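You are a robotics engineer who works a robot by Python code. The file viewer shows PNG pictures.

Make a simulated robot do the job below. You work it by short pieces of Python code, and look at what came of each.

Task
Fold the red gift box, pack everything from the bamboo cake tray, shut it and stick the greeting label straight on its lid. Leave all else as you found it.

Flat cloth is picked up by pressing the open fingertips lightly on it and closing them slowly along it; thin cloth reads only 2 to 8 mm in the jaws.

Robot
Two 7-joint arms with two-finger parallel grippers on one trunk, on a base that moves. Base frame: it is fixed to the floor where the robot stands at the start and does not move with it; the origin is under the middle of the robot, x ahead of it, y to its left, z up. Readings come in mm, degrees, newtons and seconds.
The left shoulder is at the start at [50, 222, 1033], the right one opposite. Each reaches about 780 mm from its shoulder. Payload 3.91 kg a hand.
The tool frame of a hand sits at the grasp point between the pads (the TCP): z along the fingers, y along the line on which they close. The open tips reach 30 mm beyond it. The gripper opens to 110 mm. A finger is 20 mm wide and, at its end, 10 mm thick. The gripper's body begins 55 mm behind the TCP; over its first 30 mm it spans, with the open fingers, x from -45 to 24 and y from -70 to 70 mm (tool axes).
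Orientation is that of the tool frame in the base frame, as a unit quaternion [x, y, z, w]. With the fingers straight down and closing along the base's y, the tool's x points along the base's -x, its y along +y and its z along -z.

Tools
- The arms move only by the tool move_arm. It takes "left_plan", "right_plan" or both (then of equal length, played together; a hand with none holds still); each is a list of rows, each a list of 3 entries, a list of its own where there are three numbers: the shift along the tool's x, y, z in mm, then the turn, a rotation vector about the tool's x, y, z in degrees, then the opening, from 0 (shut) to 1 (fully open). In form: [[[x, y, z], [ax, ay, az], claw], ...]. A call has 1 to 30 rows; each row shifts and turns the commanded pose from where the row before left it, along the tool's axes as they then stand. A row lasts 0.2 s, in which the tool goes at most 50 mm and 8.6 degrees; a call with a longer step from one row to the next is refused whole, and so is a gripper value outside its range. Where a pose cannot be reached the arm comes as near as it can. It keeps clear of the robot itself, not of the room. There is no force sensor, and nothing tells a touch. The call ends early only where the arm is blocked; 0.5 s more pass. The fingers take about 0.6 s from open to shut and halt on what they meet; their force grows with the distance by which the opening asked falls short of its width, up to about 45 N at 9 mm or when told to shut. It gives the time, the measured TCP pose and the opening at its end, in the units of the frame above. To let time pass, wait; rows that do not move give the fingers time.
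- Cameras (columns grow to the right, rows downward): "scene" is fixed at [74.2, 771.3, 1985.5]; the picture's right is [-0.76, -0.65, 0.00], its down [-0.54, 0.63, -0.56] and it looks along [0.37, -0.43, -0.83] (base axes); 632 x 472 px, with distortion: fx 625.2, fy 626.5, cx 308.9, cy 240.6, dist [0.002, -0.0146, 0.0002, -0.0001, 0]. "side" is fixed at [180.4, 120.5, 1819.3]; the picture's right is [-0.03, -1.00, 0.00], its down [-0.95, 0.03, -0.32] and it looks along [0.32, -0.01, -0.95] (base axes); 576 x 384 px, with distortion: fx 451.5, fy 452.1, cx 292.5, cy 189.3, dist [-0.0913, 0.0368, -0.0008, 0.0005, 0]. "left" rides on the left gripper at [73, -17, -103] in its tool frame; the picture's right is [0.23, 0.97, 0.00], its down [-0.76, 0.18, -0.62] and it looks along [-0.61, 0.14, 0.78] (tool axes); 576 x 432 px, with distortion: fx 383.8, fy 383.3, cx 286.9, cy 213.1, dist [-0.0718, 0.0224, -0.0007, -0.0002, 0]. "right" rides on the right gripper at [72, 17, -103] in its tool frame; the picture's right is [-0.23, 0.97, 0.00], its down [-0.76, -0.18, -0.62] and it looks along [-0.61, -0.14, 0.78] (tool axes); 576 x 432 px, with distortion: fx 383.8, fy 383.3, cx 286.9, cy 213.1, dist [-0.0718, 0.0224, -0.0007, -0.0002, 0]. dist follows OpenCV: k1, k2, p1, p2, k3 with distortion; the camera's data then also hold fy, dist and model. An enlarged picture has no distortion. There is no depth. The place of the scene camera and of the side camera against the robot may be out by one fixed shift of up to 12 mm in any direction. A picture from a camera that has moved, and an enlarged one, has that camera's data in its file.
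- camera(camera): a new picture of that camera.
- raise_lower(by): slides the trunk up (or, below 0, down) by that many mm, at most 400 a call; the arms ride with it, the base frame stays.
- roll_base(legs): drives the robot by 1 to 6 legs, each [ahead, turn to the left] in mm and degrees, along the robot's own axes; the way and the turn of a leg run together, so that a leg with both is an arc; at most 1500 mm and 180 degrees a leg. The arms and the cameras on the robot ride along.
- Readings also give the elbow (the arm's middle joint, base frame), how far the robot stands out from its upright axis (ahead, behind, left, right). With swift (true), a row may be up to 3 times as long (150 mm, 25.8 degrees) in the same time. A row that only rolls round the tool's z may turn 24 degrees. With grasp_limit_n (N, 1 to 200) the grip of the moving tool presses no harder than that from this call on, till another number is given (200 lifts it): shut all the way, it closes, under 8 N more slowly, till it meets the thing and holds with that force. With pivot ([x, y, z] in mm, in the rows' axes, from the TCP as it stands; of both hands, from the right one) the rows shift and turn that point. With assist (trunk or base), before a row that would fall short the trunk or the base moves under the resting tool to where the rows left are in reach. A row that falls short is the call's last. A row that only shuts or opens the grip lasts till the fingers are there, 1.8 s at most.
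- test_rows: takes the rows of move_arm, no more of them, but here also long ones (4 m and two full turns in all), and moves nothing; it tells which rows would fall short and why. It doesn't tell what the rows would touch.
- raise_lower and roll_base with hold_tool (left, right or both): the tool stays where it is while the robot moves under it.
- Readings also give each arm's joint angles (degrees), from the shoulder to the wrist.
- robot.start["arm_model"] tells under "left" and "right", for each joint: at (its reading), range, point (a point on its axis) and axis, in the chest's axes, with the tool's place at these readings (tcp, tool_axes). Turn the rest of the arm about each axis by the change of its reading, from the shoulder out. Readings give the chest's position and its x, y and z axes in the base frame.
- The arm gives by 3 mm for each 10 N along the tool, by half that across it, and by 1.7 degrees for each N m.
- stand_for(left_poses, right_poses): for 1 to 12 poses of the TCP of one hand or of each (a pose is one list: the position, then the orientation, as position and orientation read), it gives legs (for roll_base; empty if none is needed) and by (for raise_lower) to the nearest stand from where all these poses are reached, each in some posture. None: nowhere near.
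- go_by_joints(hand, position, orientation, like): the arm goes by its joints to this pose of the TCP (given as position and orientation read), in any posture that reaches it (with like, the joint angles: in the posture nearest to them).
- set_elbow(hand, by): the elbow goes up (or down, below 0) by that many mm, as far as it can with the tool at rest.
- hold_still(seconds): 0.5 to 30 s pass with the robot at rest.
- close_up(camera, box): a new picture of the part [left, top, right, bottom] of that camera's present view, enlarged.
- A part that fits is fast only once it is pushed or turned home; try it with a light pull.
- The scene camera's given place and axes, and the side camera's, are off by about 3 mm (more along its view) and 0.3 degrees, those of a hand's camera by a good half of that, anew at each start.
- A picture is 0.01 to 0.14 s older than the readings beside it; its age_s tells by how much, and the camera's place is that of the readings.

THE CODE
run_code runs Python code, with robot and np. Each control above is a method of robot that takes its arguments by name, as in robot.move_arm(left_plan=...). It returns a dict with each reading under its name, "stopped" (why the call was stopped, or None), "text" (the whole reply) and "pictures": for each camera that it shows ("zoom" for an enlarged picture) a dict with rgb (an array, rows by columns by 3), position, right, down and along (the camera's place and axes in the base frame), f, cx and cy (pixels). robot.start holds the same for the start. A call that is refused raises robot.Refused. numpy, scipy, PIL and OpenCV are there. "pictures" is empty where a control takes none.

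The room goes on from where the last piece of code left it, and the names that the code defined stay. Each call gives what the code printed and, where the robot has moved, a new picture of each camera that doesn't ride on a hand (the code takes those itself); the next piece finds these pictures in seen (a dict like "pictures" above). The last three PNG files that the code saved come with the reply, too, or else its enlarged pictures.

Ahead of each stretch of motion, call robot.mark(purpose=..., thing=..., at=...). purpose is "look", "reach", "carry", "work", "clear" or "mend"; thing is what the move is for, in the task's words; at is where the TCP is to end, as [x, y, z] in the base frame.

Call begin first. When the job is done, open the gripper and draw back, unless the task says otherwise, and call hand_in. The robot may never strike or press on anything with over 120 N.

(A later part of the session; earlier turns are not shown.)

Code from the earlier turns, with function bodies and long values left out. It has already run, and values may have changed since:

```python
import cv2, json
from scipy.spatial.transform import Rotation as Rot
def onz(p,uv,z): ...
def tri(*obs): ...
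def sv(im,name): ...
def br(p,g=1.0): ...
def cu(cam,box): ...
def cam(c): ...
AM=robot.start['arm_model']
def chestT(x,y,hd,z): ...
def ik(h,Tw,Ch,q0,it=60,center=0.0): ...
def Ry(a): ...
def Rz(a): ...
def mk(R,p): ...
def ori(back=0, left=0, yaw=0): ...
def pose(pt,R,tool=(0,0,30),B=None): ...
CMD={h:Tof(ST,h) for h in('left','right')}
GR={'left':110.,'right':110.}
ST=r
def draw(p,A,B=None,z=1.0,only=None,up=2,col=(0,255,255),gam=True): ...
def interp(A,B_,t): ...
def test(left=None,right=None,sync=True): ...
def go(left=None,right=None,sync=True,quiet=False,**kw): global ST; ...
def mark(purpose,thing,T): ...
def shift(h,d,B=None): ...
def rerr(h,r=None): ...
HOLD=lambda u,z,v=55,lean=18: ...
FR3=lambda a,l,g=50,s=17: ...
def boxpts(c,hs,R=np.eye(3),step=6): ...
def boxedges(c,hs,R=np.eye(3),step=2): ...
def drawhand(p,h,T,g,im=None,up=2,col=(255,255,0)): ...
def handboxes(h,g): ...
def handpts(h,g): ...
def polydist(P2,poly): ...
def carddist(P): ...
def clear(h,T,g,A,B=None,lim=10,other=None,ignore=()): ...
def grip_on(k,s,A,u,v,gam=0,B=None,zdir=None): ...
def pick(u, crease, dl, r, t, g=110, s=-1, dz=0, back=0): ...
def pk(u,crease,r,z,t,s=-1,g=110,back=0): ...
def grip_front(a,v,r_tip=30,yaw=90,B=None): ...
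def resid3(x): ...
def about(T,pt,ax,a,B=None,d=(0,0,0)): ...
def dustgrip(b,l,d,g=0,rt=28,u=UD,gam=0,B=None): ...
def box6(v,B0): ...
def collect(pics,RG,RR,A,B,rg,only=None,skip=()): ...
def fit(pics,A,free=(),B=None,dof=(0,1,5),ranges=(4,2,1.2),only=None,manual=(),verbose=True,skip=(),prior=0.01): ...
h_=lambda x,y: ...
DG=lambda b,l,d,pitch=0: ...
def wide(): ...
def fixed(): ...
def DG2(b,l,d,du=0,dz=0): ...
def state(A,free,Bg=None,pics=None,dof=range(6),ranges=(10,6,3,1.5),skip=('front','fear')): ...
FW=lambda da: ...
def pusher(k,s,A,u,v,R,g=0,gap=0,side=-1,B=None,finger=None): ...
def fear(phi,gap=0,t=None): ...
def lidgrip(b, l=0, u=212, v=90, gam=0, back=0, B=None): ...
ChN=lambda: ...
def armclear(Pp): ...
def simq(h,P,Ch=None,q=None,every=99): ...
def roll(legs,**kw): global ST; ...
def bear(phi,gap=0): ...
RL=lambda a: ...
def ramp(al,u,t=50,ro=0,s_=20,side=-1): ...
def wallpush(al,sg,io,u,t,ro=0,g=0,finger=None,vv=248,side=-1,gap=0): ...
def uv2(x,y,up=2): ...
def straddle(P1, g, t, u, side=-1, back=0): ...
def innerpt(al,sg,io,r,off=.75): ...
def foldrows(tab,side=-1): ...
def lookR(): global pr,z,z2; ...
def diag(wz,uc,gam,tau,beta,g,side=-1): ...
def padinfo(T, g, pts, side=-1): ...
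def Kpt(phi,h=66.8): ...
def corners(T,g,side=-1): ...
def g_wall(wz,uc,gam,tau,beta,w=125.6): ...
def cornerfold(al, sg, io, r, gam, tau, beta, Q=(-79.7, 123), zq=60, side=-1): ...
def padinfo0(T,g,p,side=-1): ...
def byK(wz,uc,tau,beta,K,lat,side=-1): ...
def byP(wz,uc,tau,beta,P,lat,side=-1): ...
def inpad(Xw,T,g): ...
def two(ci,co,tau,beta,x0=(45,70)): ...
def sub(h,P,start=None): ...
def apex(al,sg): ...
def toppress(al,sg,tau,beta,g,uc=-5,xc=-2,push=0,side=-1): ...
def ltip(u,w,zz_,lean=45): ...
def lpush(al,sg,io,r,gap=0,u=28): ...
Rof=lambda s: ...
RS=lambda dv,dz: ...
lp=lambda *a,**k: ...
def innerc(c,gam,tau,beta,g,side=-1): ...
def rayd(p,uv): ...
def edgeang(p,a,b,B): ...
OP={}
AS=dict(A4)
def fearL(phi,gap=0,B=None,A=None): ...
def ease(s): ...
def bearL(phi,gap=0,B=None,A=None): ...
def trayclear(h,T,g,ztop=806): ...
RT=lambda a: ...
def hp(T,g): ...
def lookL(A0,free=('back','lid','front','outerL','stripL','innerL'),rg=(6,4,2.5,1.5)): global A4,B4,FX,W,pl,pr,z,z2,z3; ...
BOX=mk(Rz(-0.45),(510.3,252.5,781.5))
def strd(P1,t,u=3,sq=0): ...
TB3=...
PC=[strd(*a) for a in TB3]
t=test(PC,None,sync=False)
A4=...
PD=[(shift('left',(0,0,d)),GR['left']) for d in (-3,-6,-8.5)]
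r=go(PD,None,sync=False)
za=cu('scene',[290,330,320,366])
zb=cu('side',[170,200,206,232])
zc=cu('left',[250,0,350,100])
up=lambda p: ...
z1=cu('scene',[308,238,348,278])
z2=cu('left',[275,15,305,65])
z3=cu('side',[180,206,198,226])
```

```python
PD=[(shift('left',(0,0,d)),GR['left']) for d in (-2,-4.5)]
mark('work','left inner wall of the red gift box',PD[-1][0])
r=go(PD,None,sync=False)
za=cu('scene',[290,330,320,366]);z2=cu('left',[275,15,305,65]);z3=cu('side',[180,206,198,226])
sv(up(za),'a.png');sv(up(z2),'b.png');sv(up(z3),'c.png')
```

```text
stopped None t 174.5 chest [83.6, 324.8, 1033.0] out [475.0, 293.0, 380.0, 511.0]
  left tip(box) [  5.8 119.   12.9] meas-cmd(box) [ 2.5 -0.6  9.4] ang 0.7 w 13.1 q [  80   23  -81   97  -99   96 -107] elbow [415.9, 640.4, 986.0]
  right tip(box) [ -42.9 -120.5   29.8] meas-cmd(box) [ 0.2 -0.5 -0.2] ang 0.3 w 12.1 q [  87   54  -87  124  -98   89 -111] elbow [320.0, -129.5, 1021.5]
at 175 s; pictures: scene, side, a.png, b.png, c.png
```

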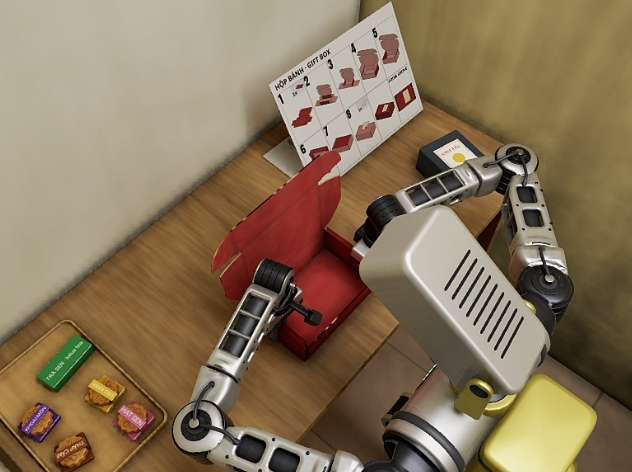

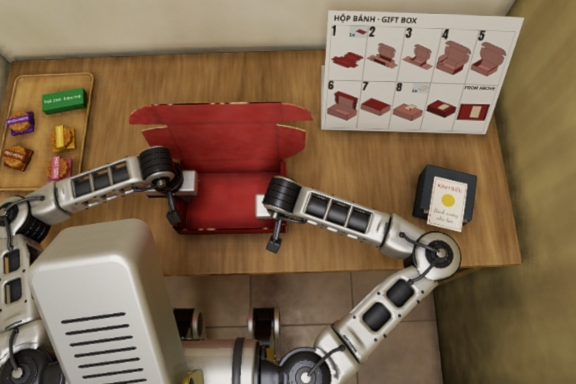

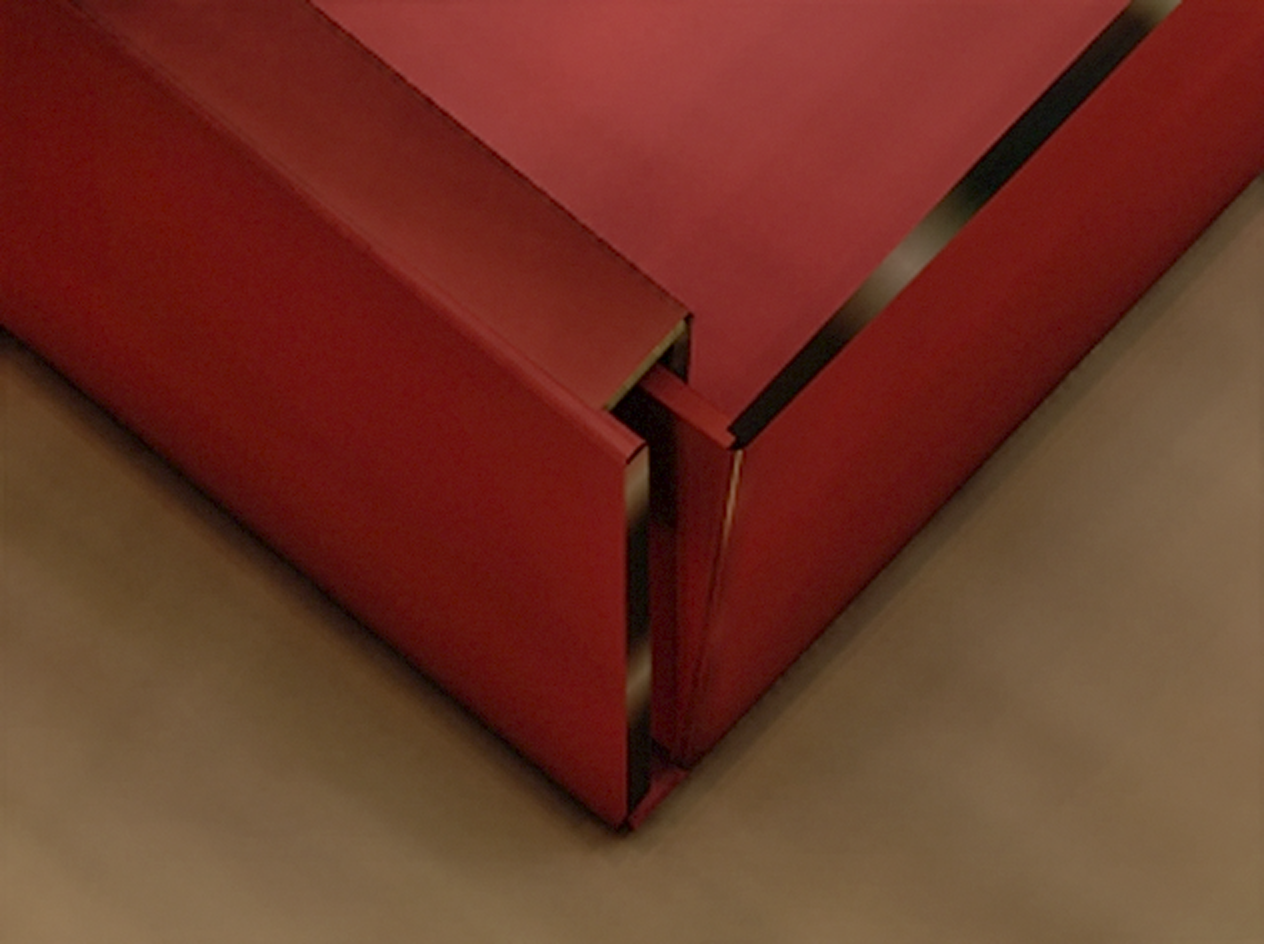

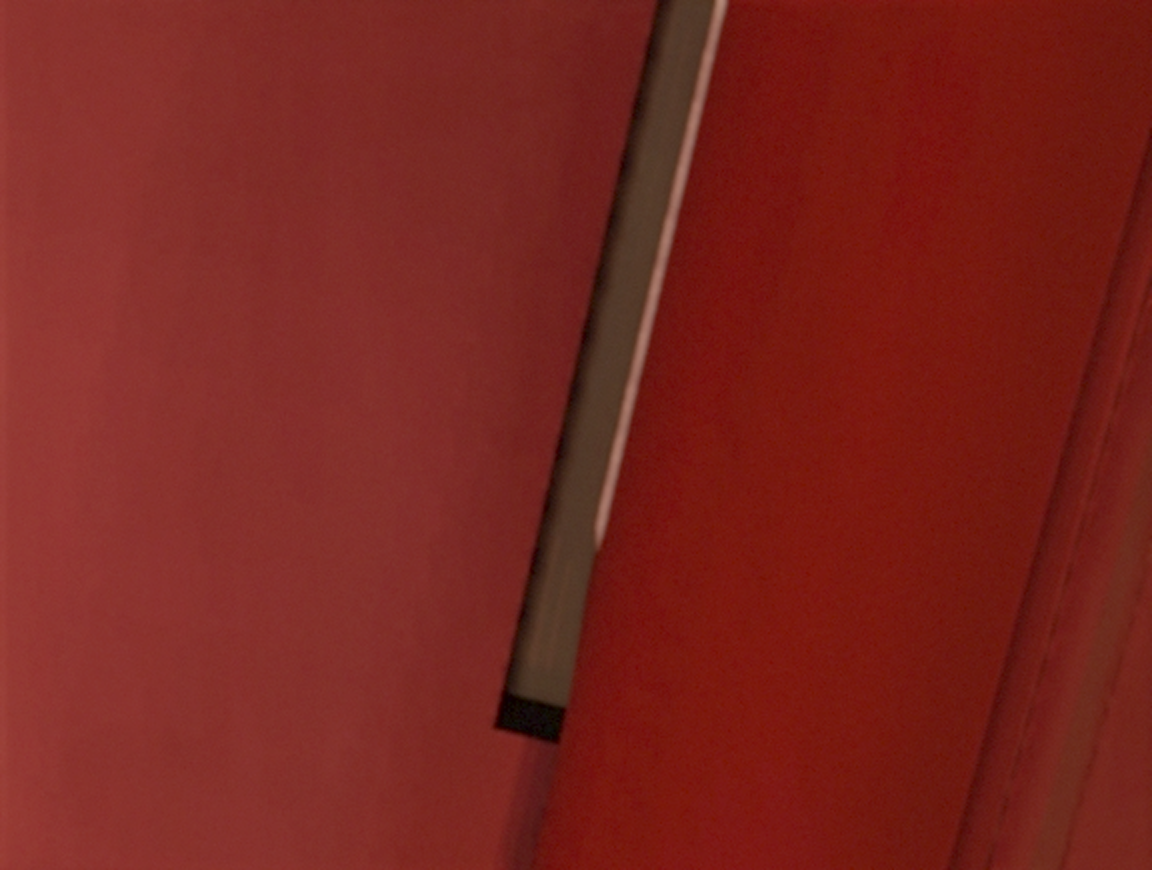

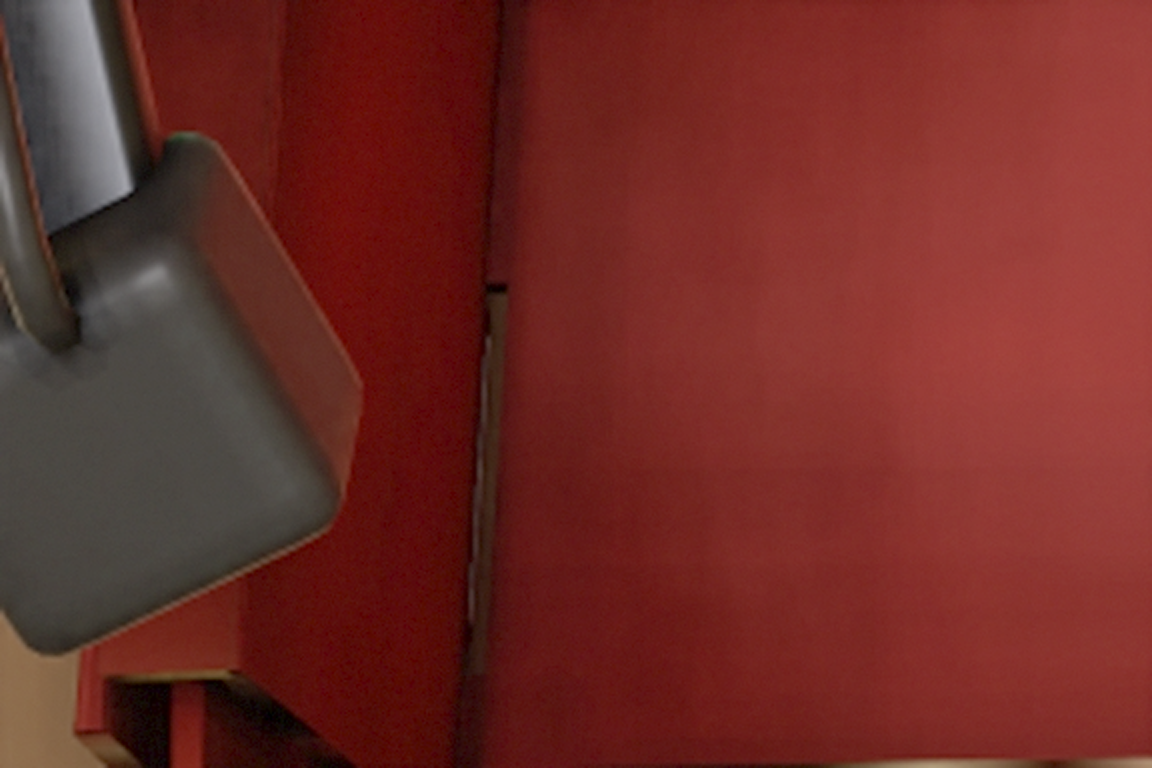

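```python
print('strip now',edgeang(za,(604,410),(686,316),BOX),edgeang(za,(611,412),(687,323),BOX))
PD=[(shift('left',(0,0,6)),GR['left']),(shift('left',(0,-1,7)),16),(shift('left',(0,-2,12)),24)]
mark('clear','left side wall of the red gift box',PD[-1][0])
r=go(PD,None,sync=False)
za=cu('scene',[290,330,320,366]);z2=cu('left',[255,0,335,80]);z3=cu('side',[180,206,198,226])
sv(up(za),'a.png');sv(up(z2),'b.png');sv(up(z3),'c.png')
```

```text
strip now -9.361722650558601 -11.412920599221321
stopped None t 176.4 chest [83.3, 325.3, 1032.6] out [475.0, 293.0, 378.0, 511.0]
  left tip(box) [  3.3 117.6  15.2] meas-cmd(box) [ 0.3 -0.  -0.3] ang 0.4 w 23.4 q [  80   23  -81   97  -98   97 -107] elbow [416.7, 638.9, 987.3]
  right tip(box) [ -42.7 -120.9   29.6] meas-cmd(box) [ 0.4 -0.8 -0.4] ang 0.2 w 12.1 q [  87   54  -87  124  -98   89 -111] elbow [321.4, -128.7, 1021.0]
at 176 s; pictures: scene, side, a.png, b.png, c.png
```

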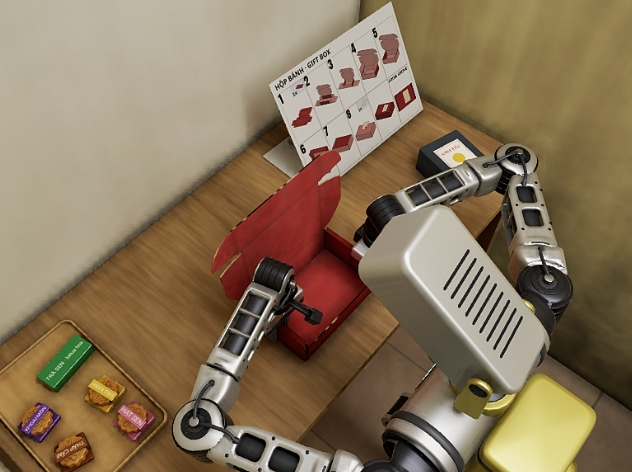

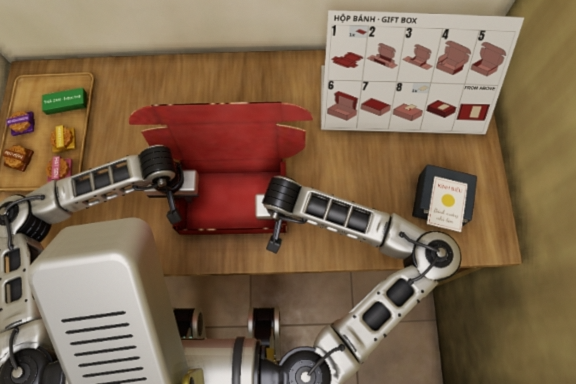

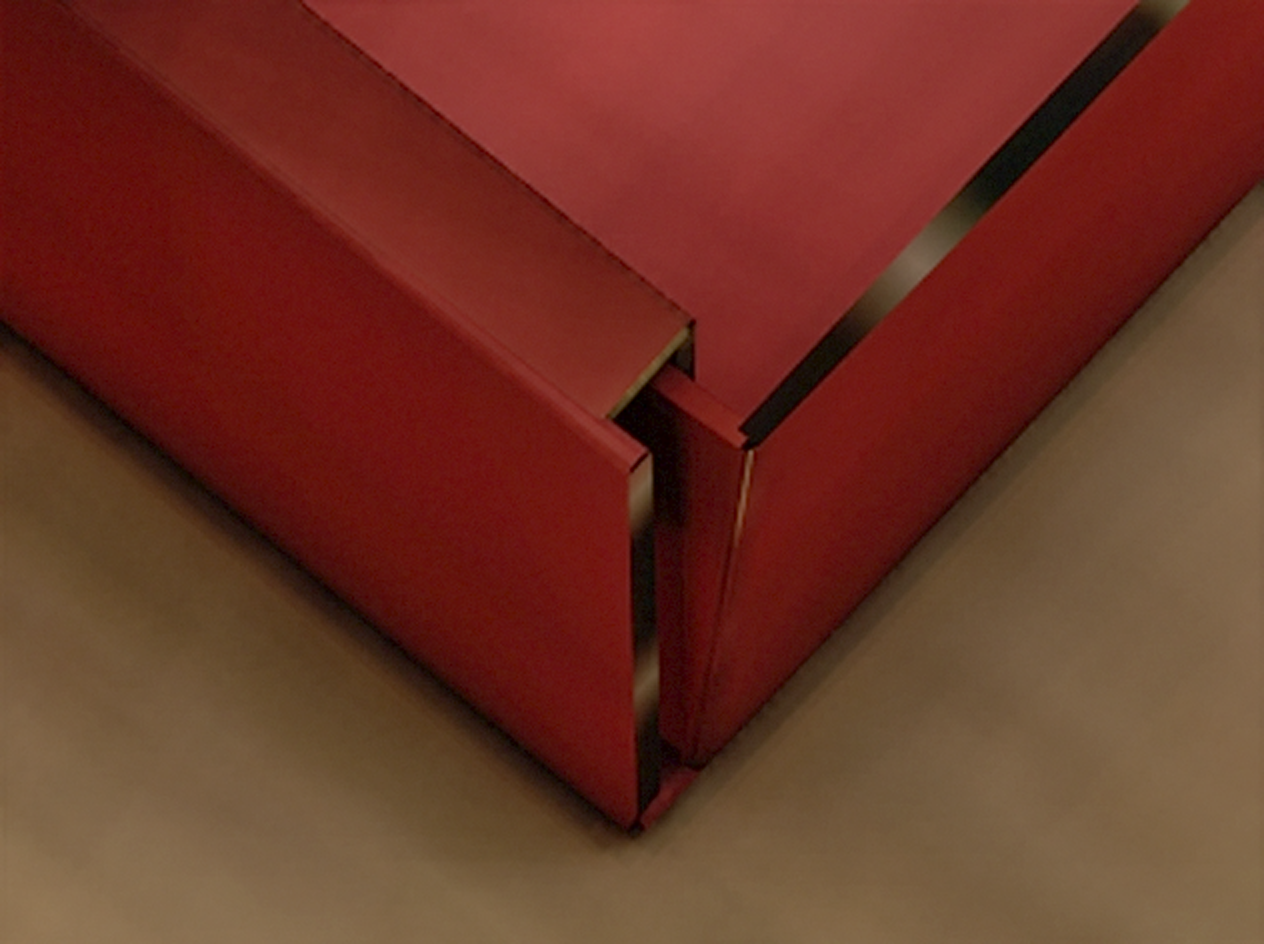

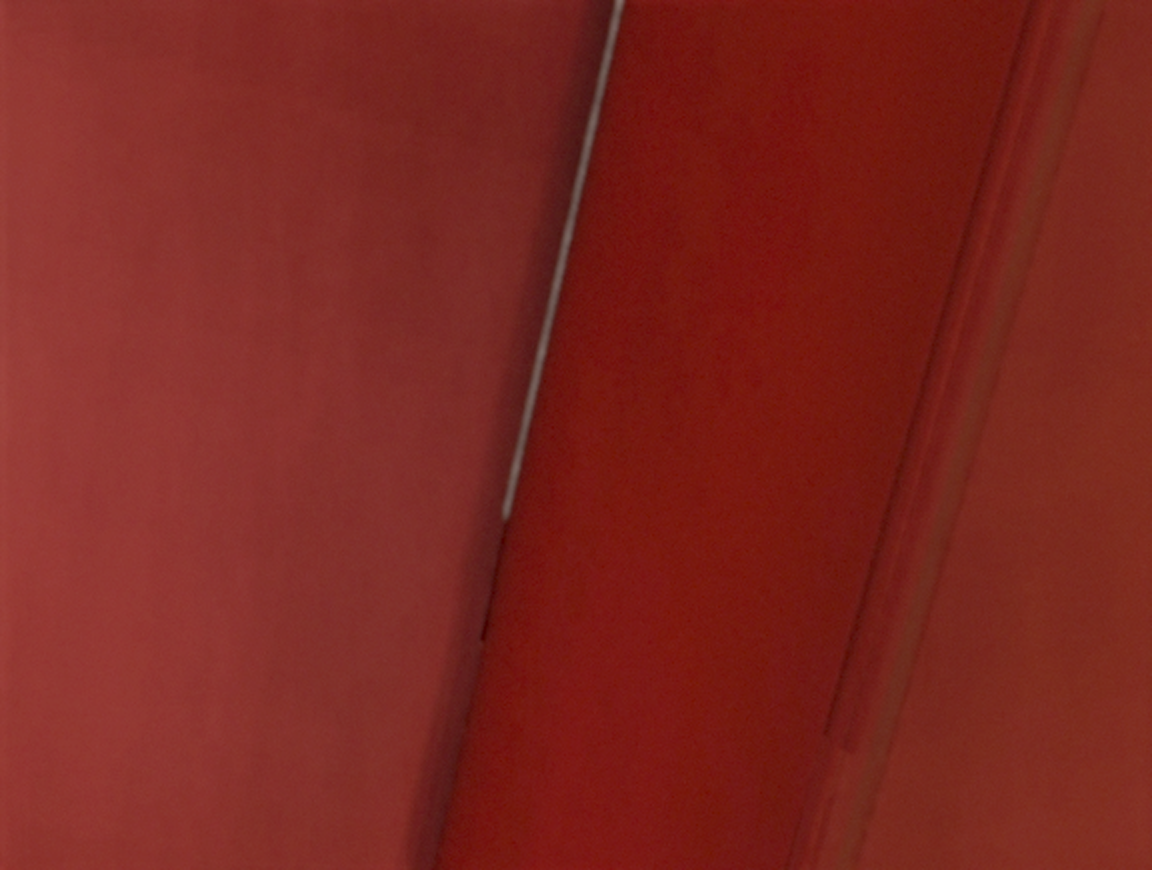

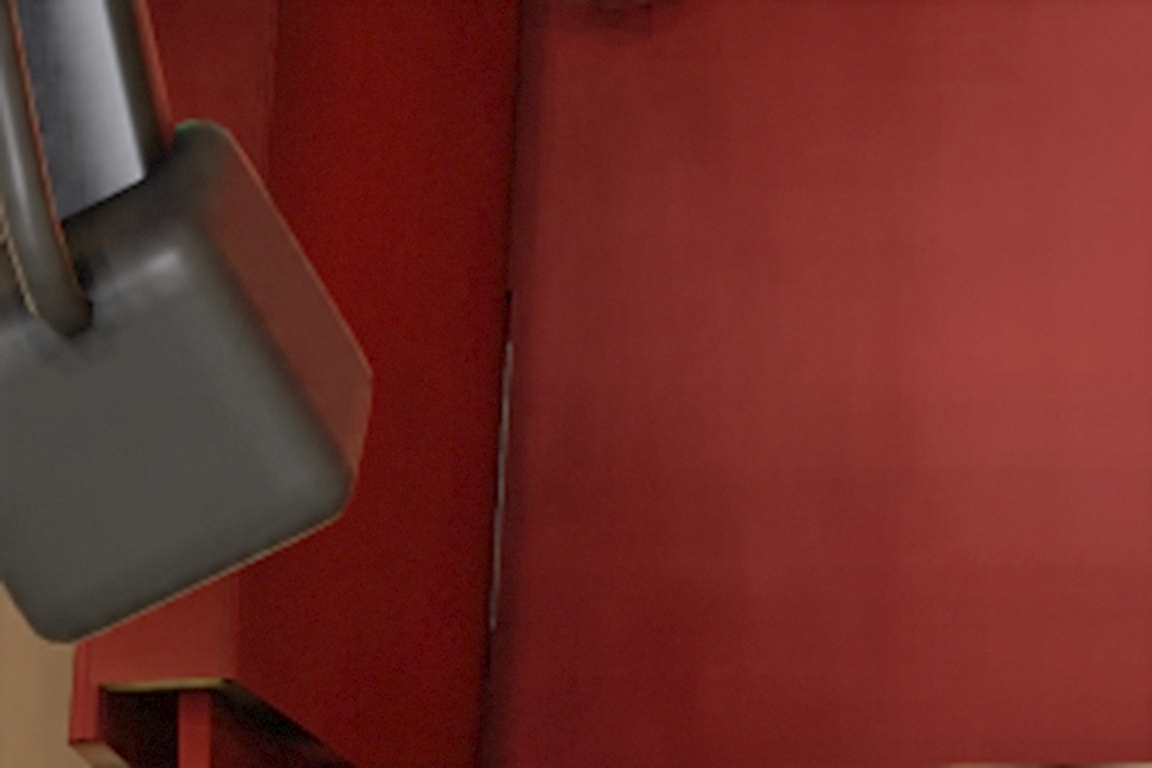

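```python
print('strip now',edgeang(za,(608,417),(689,323),BOX),edgeang(za,(615,419),(691,330),BOX))
pl=cam('left');z1=cu('left',[200,80,360,200]);z3=cu('side',[172,160,222,225])
sv(up(pl),'a.png');sv(up(z1),'b.png');sv(up(z3),'c.png')
```

```text
strip now -10.527144802480093 -11.389570235924813
at 176 s; pictures: a.png, b.png, c.png
```

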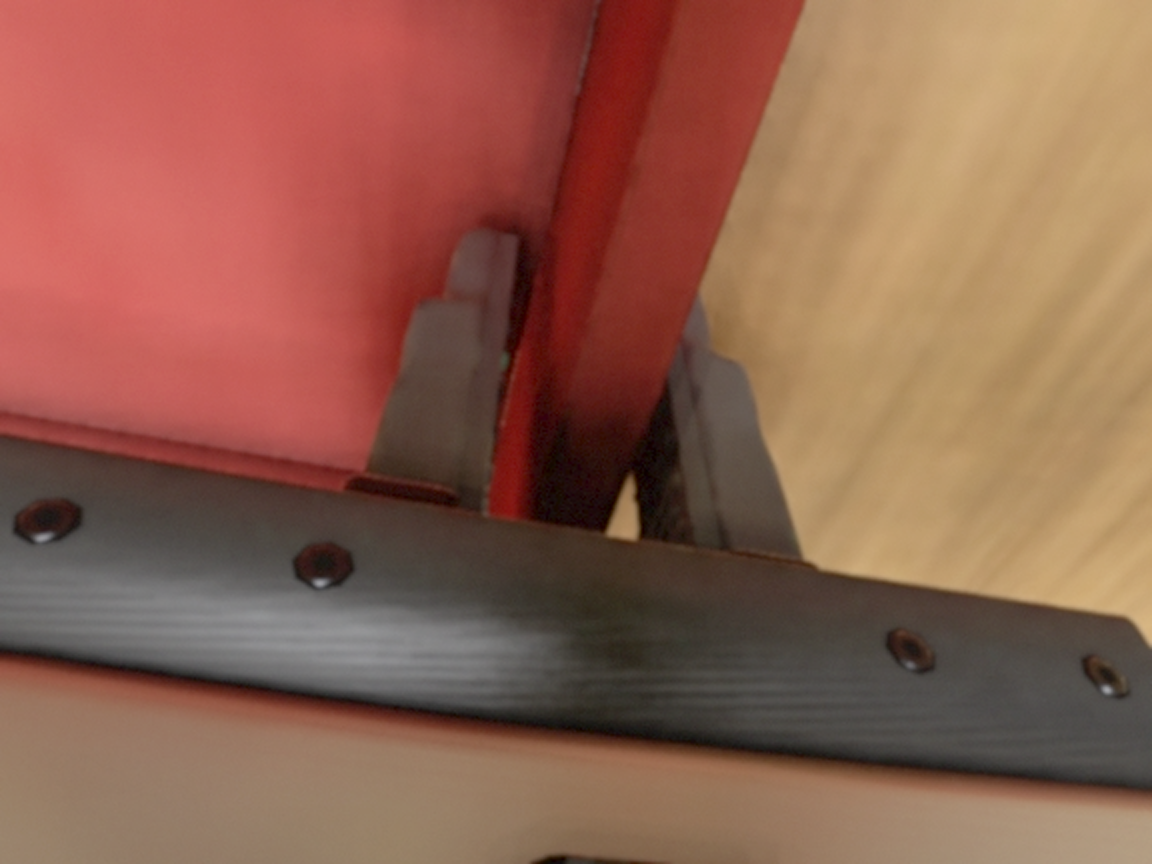

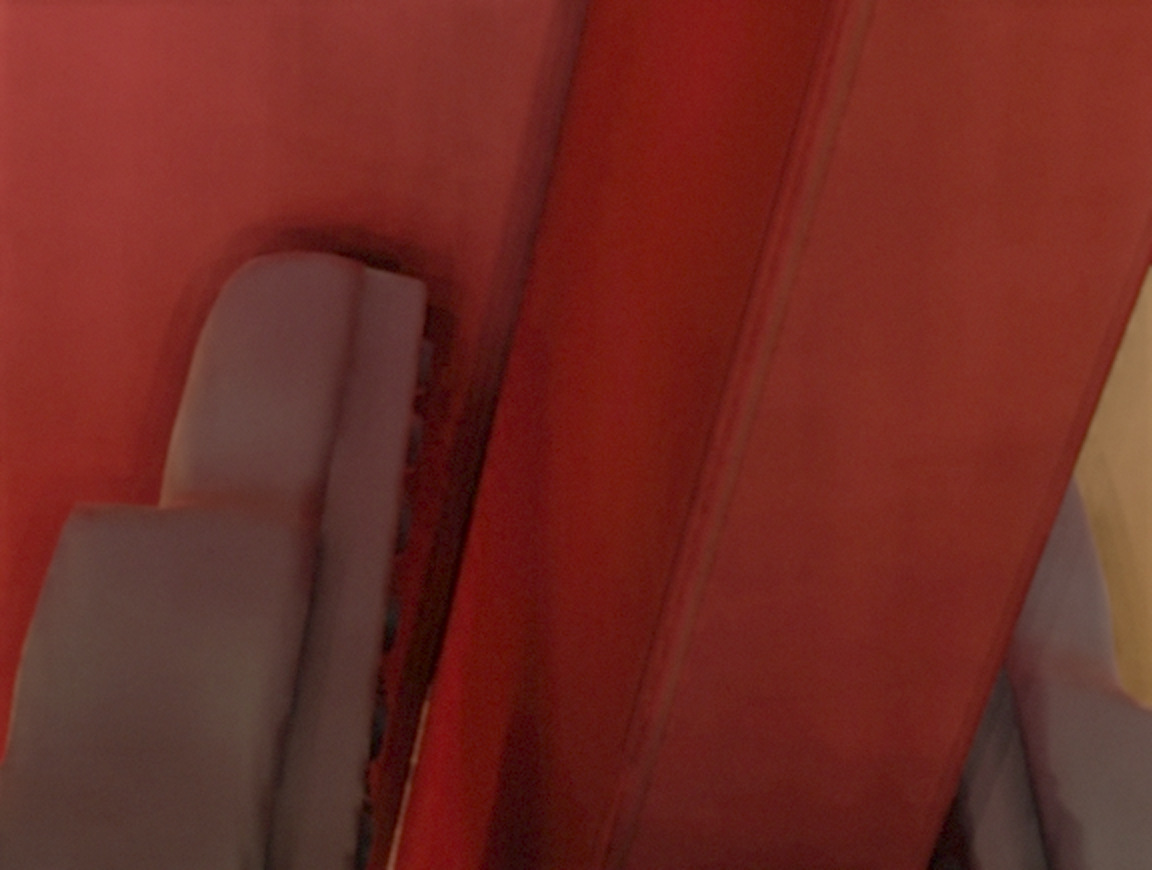

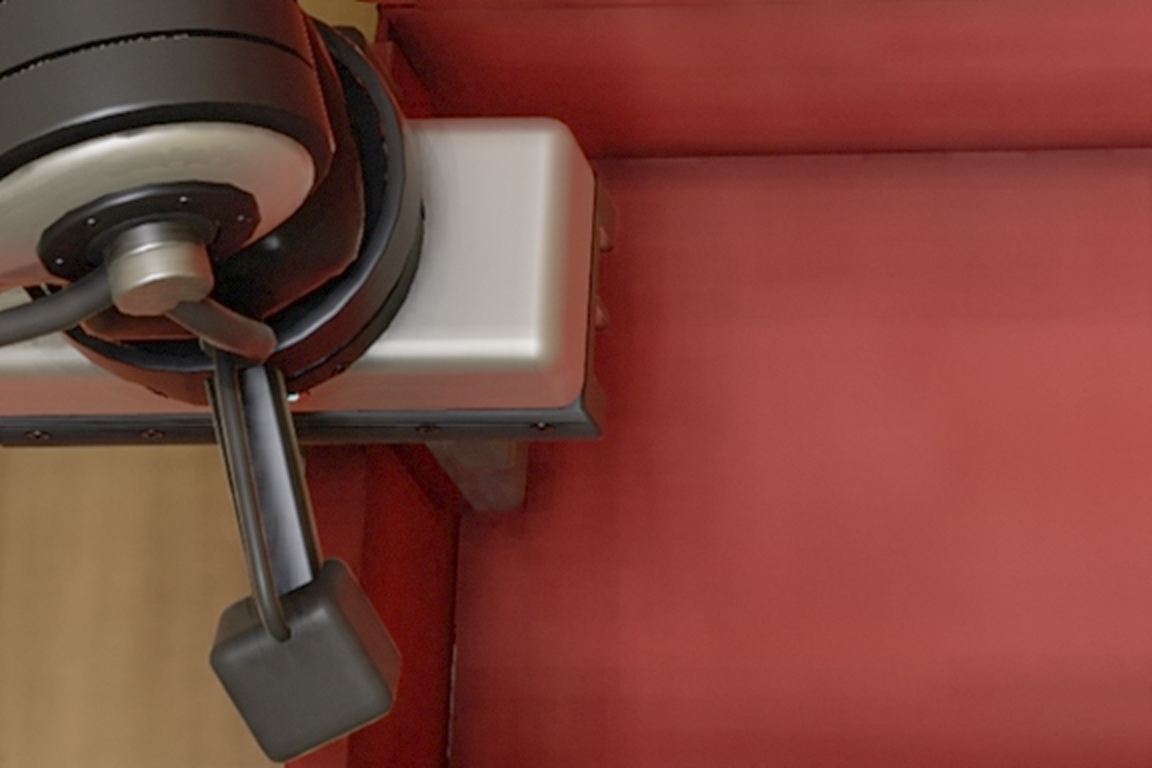

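```python
AS.update(outerL=90,stripL=81,innerL=97,fearL=86,bearL=86,back=84.3,lid=0.8,front=83.7)
W=wide();FX=fixed()
B4,A4=state(AS,['back','lid'],BOX,W+FX,dof=(0,1,5),skip=('inner','strip','outer','fear','bear'),ranges=(4,2.5,1.5))
ta=cu('scene',[70,365,170,445]);tb=cu('side',[0,115,90,190]);tc=cu('scene',[10,390,110,472])
sv(up(ta),'a.png');sv(up(tb),'b.png');sv(up(tc),'c.png');print({k:np.round(v,1).tolist() for k,v in OP.items()})
```

```text
pose [510.3 252.4 781.5] yaw -0.30 pitch 0.0 roll 0.0 {'back': 85.2, 'lid': 0.4} n 592 med 0.27 {'frontL': 66, 'frontR': 52, 'dustR': 56, 'dustL': 94, 'tuckL': 80, 'tuckR': 63, 'tearL': 52, 'tearR': 52, 'slot1R': 5, 'slot2L': 2}
[[-77.1, 123.7, 0.0], [-76.4, -124.3, 0.0], [76.3, 124.1, 0.0], [77.0, -123.9, 0.0]]
{'tea': [[823.9, 651.9, 809.2], [778.6, 644.4, 809.5], [761.3, 751.8, 809.9], [806.9, 759.5, 809.6], [778.9, 645.4, 785.8], [761.6, 751.9, 786.0]], 'yellow': [[711.2, 705.0, 814.1], [714.9, 688.3, 812.0], [656.2, 677.1, 812.6], [652.5, 693.7, 814.1], [663.8, 692.3, 765.0]], 'pink': [[628.1, 699.6, 814.6], [630.2, 682.9, 812.1], [571.3, 677.7, 810.2], [568.7, 694.5, 814.1]], 'purple': [[737.7, 841.1, 813.0], [749.1, 783.6, 812.9], [733.5, 780.7, 811.9], [721.2, 838.0, 812.2]], 'brown': [[636.2, 771.7, 811.7], [620.7, 777.1, 811.8], [653.5, 828.4, 813.8]]}
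at 176 s; pictures: a.png, b.png, c.png
```

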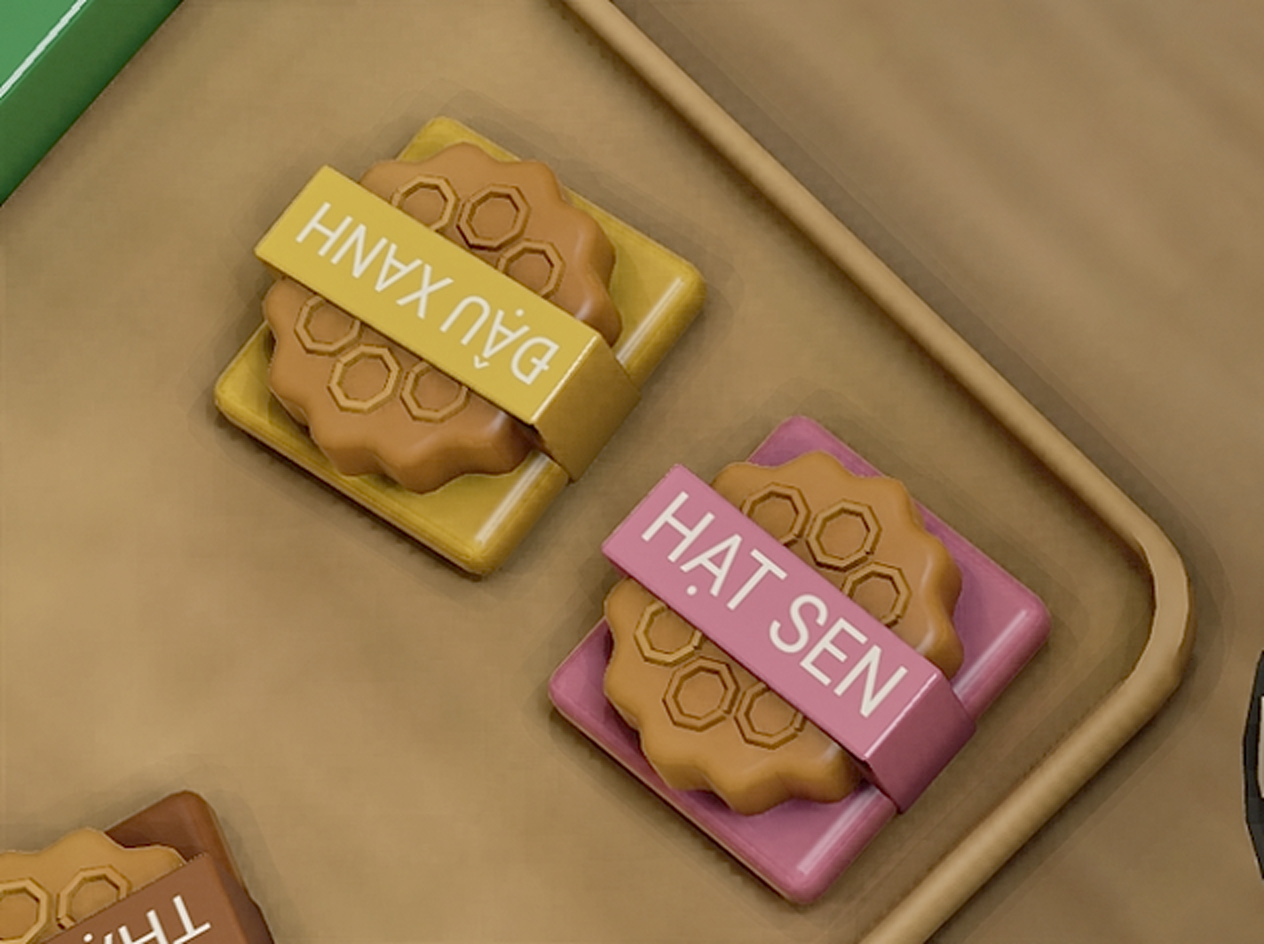

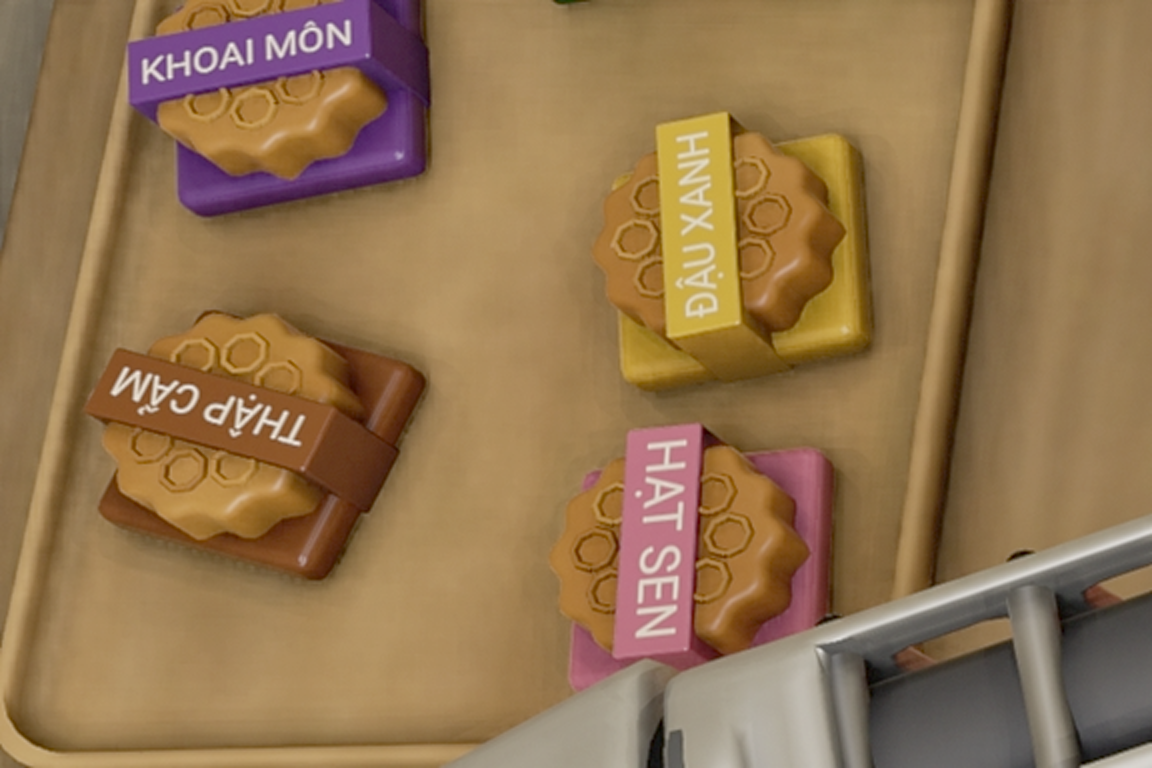

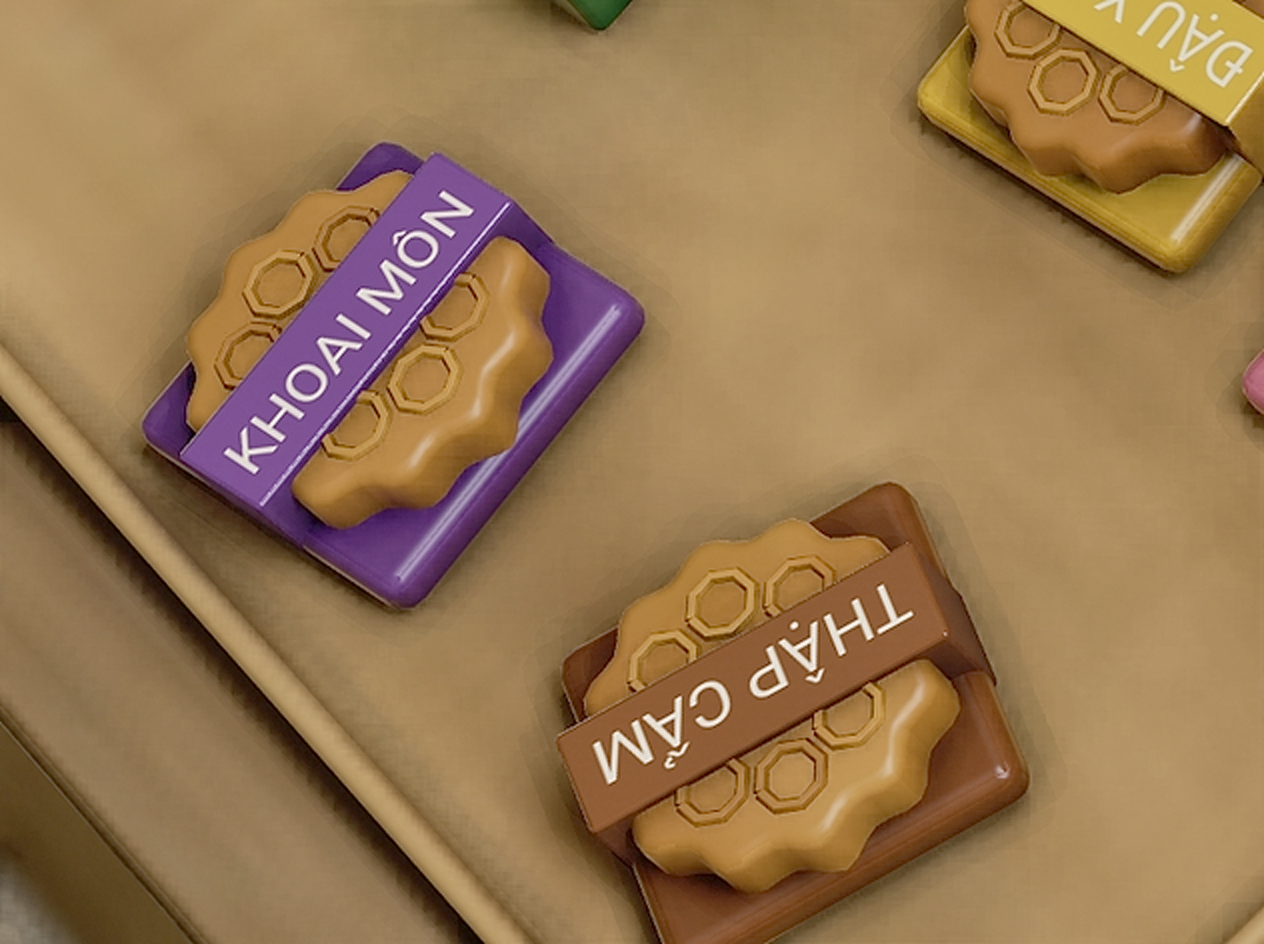

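```python
def T2(pa,a,pb,b):
    X,e=tri((pa,uv2(*a)),(pb,uv2(*b)));return X.round(1),e
print('yellow band',T2(ta,(255,252),tb,(656,125)),T2(ta,(325,166),tb,(728,112)),T2(ta,(600,333),tb,(742,322)),T2(ta,(532,425),tb,(666,336)))
print('yellow band foot',T2(ta,(640,392),tb,(791,368)),T2(ta,(572,482),tb,(722,381)))
print('yellow plate top corner NR',T2(ta,(690,278),tb,(852,335)))
print('pink band',T2(ta,(602,548),tb,(627,431)),T2(ta,(678,465),tb,(702,424)),T2(ta,(941,672),tb,(692,650)),T2(ta,(865,762),tb,(614,657)))
print('brown band',T2(tc,(556,737),tb,(118,349)),T2(tc,(912,541),tb,(337,408)),T2(tc,(948,635),tb,(305,473)),T2(tc,(590,832),tb,(85,411)))
print('purple band',T2(tc,(180,457),tb,(128,42)),T2(tc,(262,505),tb,(131,109)),T2(tc,(513,202),tb,(370,65)))
for nm,p,pts in (('yellow',ta,[(437,112),(712,283),(485,582),(208,400)]),('pink',ta,[(800,410),(1056,622),(803,912),(541,692)]),('purple',tc,[(383,137),(650,315),(407,615),(136,432)])):
    C=np.array([onz(p,uv2(*a),789.5) for a in pts]);print(nm,C.mean(0).round(1),[round(float(np.linalg.norm(C[i]-C[(i+1)%4])),1) for i in range(4)],[round(float(np.degrees(np.arctan2(*(C[i]-C[(i+1)%4])[1::-1]))),1) for i in range(4)])
# rim: height at which both views give the same line
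for nm,(p1,a1,a2),(p2,b1,b2) in (('right rim',(ta,(600,20),(1100,480)),(tb,(990,20),(912,560))),('left rim',(tc,(0,368),(490,930)),(tb,(105,230),(20,620)))):
    for zz in (788,792,796,800,804):
        print(nm,zz,[onz(p1,uv2(*a),zz)[:2].round(1).tolist() for a in (a1,a2)],[onz(p2,uv2(*a),zz)[:2].round(1).tolist() for a in (b1,b2)])
```

```text
yellow band (array([710.9, 705.3, 813.2]), [0.1, 0.1]) (array([714.4, 688.3, 812.6]), [0.0, 0.0]) (array([657. , 676.8, 812.4]), [0.1, 0.1]) (array([652.8, 694.2, 813.5]), [0.2, 0.2])
yellow band foot (array([656.2, 677. , 786.9]), [0.3, 0.3]) (array([653.3, 694.3, 785.9]), [0.0, 0.0])
yellow plate top corner NR (array([661.8, 659.3, 793.8]), [0.5, 0.5])
pink band (array([627.8, 699.9, 813.7]), [0.1, 0.1]) (array([630. , 682.8, 812.2]), [0.0, 0.0]) (array([571.5, 677.2, 811.5]), [0.1, 0.1]) (array([569.4, 694.8, 812.8]), [0.2, 0.2])
brown band (array([654.1, 828.6, 812.4]), [0.3, 0.3]) (array([636.3, 771.9, 813. ]), [0.1, 0.1]) (array([620. , 777.5, 811.9]), [0.3, 0.3]) (array([638. , 834.1, 811.7]), [0.3, 0.3])
purple band (array([738.3, 841.7, 812.4]), [0.0, 0.0]) (array([720.2, 837.5, 812.8]), [0.9, 0.9]) (array([731.5, 780.3, 812.3]), [1.1, 1.1])
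yellow [684.7 691.2 789.5] [60.3, 58.9, 60.4, 58.4] [10.5, -78.4, -169.9, 101.5]
pink [600.3 688.8 789.5] [59.7, 58.2, 60.1, 58.9] [3.9, -84.8, -175.5, 94.8]
purple [736.1 811.2 789.5] [61.1, 57.9, 60.8, 58.4] [10.4, -78.8, -169.1, 101.4]
right rim 788 [[713.2, 638.8], [586.3, 636.8]] [[752.1, 638.5], [602.7, 639.4]]
right rim 792 [[711.1, 639.3], [584.6, 637.2]] [[749.9, 636.4], [601.1, 637.3]]
right rim 796 [[709.0, 639.7], [582.9, 637.7]] [[747.7, 634.4], [599.5, 635.3]]
right rim 800 [[706.8, 640.2], [581.3, 638.1]] [[745.5, 632.4], [597.8, 633.3]]
right rim 804 [[704.7, 640.6], [579.6, 638.6]] [[743.3, 630.4], [596.2, 631.3]]
left rim 788 [[787.7, 854.2], [649.0, 855.3]] [[698.3, 855.2], [592.8, 856.4]]
left rim 792 [[785.3, 854.0], [647.1, 855.0]] [[696.3, 852.4], [591.2, 853.5]]
left rim 796 [[782.9, 853.7], [645.2, 854.7]] [[694.3, 849.5], [589.6, 850.6]]
left rim 800 [[780.6, 853.4], [643.3, 854.4]] [[692.3, 846.6], [588.0, 847.8]]
left rim 804 [[778.2, 853.1], [641.4, 854.1]] [[690.3, 843.8], [586.4, 844.9]]
at 176 s; pictures: none, as the robot has not moved
```

```python
BOX=mk(Rz(-0.35),(510.3,252.4,781.5));AS.update(back=84.8,lid=.6)
I4=np.eye(4)
ITEM={'yellow':((684.2,691.1),11.0),'pink':((599.9,688.8),4.6),'purple':((735.7,811.0),10.9),'brown':((637.1,803.0),-17.3),'tea':((792.7,701.9),99.0)}
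def pickT(k,lean,yaw=None,zt=797):
    (x,y),yw=ITEM[k];return pose((x,y,zt+7),ori(lean,0,yw if yaw is None else yaw),tool=(0,0,23),B=I4)
AMl=AM['left'];P_=np.array(AMl['point']);print('upper',np.linalg.norm(P_[3]-P_[1]),'fore',np.linalg.norm(P_[5]-P_[3]),'hand',np.linalg.norm(np.array(AMl['tcp'])-P_[5]),P_[1])
qL=ST['left_joint angles']
for bx,by,hd in ((147,325,-0.8),(150,320,-10),(150,318,-15),(175,325,-0.8),(170,322,-8)):
    Ch=chestT(bx,by,hd,1033);print('base',bx,by,hd)
    for k,lean,yaw in (('pink',12,None),('brown',12,None),('yellow',12,None),('purple',12,None),('tea',0,99),('tea',12,99),('tea',0,-81)):
        T=pickT(k,lean,yaw);q=qL
        for s in np.linspace(.2,1,5): q,ep,er,Pp=ik('left',interp(CMD['left'],T,s),Ch,q)
        print('   ',k,lean,yaw,np.round(q).astype(int),'err %.0f %.0f'%(ep,er),'elbow',Pp[3].round(),armclear(Pp))
T=pickT('tea',0,99)
print(robot.stand_for(left_poses=[list(T[:3,3])+list(Rot.from_matrix(T[:3,:3]).as_quat())])['text'])
```

```text
upper 298.31756569132835 fore 288.66551577907603 hand 190.00010526312875 [ 50.  222.2   0. ]
base 147 325 -0.8
    pink 12 None [  76   74  -77  107 -101   81 -142] err 0 0 elbow [ 303.  826. 1012.] {'wall': 17}
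    brown 12 None [ 131   73 -145   91  -90   61 -170] err 17 15 elbow [ 290.  826. 1086.] {'wall': 16}
    yellow 12 None [  79   59  -77   84 -103   83 -143] err 0 0 elbow [ 372.  788. 1003.] {}
    purple 12 None [  93   52 -102   49  -85   72 -170] err 6 2 elbow [ 401.  767. 1040.] {}
    tea 0 99 [  86   26  -77   22 -102   89  -85] err 24 2 elbow [ 478.  655. 1018.] {}
    tea 12 99 [  88   13  -82    4 -111   88  -89] err 22 1 elbow [ 495.  591. 1024.] {}
    tea 0 -81 [ 112   41 -145   87 -122   36 -170] err 64 45 elbow [ 425.  730. 1103.] {}
base 150 320 -10
    pink 12 None [  73   91  -77  114  -99   76 -142] err 0 0 elbow [ 302.  821. 1034.] {'wall': 21}
    brown 12 None [  -7   97   -2   91  -94   65 -170] err 25 17 elbow [ 313.  817. 1064.] {'wall': 25}
    yellow 12 None [  75   76  -76   93 -101   80 -142] err 0 0 elbow [ 375.  795. 1015.] {}
    purple 12 None [  79   69  -77   59  -97   78 -170] err 0 0 elbow [ 405.  777. 1013.] {}
    tea 0 99 [  85   39  -75   24 -102   91  -86] err 0 0 elbow [ 507.  657. 1016.] {}
    tea 12 99 [  85   37  -79   30 -111   93  -79] err 0 0 elbow [ 511.  649. 1014.] {}
    tea 0 -81 [ 114   55 -145   92 -124   45 -170] err 68 45 elbow [ 447.  734. 1092.] {}
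base 150 318 -15
    pink 12 None [  71  101  -78  116  -97   73 -143] err 0 0 elbow [ 300.  814. 1049.] {'wall': 28}
    brown 12 None [  25  101  -40  100  -94   62 -170] err 52 11 elbow [ 328.  805. 1079.] {}
    yellow 12 None [  73   85  -76   97  -99   78 -142] err 0 0 elbow [ 374.  793. 1025.] {}
    purple 12 None [  75   79  -75   63  -95   77 -170] err 0 0 elbow [ 405.  778. 1018.] {}
    tea 0 99 [  82   52  -74   38 -101   92  -81] err 0 0 elbow [ 505.  683. 1010.] {}
    tea 12 99 [  83   49  -77   42 -110   94  -75] err 0 0 elbow [ 511.  672. 1010.] {}
    tea 0 -81 [ 116   62 -145   94 -125   50 -170] err 72 45 elbow [ 459.  733. 1082.] {}
base 175 325 -0.8
    pink 12 None [  75   79  -77  113 -101   80 -140] err 0 0 elbow [ 308.  833. 1017.] {'wall': 9}
    brown 12 None [ 132   76 -145   97  -91   63 -170] err 19 11 elbow [ 307.  831. 1078.] {'wall': 12}
    yellow 12 None [  77   64  -77   92 -103   83 -140] err 0 0 elbow [ 378.  803. 1005.] {}
    purple 12 None [  80   58  -76   59 -100   80 -168] err 0 0 elbow [ 404.  786. 1006.] {}
    tea 0 99 [  86   24  -76   16 -103   90  -89] err 0 0 elbow [ 510.  644. 1020.] {}
    tea 12 99 [  86   22  -80   22 -111   92  -81] err 0 0 elbow [ 512.  638. 1017.] {}
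    tea 0 -81 [ 114   43 -145   92 -121   41 -170] err 63 43 elbow [ 444.  738. 1109.] {}
base 170 322 -8
    pink 12 None [  73   91  -77  117  -99   77 -140] err 0 0 elbow [ 306.  828. 1033.] {'wall': 14}
    brown 12 None [ -10   97   -2   98  -93   64 -170] err 31 11 elbow [ 317.  824. 1067.] {'wall': 19}
    yellow 12 None [  75   76  -76   97 -101   81 -140] err 0 0 elbow [ 379.  804. 1014.] {}
    purple 12 None [  77   70  -75   64  -98   79 -167] err 0 0 elbow [ 404.  790. 1011.] {}
    tea 0 99 [  83   43  -75   37 -102   92  -79] err 0 0 elbow [ 504.  690. 1010.] {}
    tea 12 99 [  84   40  -79   41 -110   94  -74] err 0 0 elbow [ 512.  678. 1010.] {}
    tea 0 -81 [ 115   54 -145   95 -123   47 -170] err 67 43 elbow [ 457.  741. 1098.] {}
legs: [[0.0, 63.4], [167.7, 0.0], [0.0, -78.4]]
by: 0.0
at 176 s; pictures: scene, side
```

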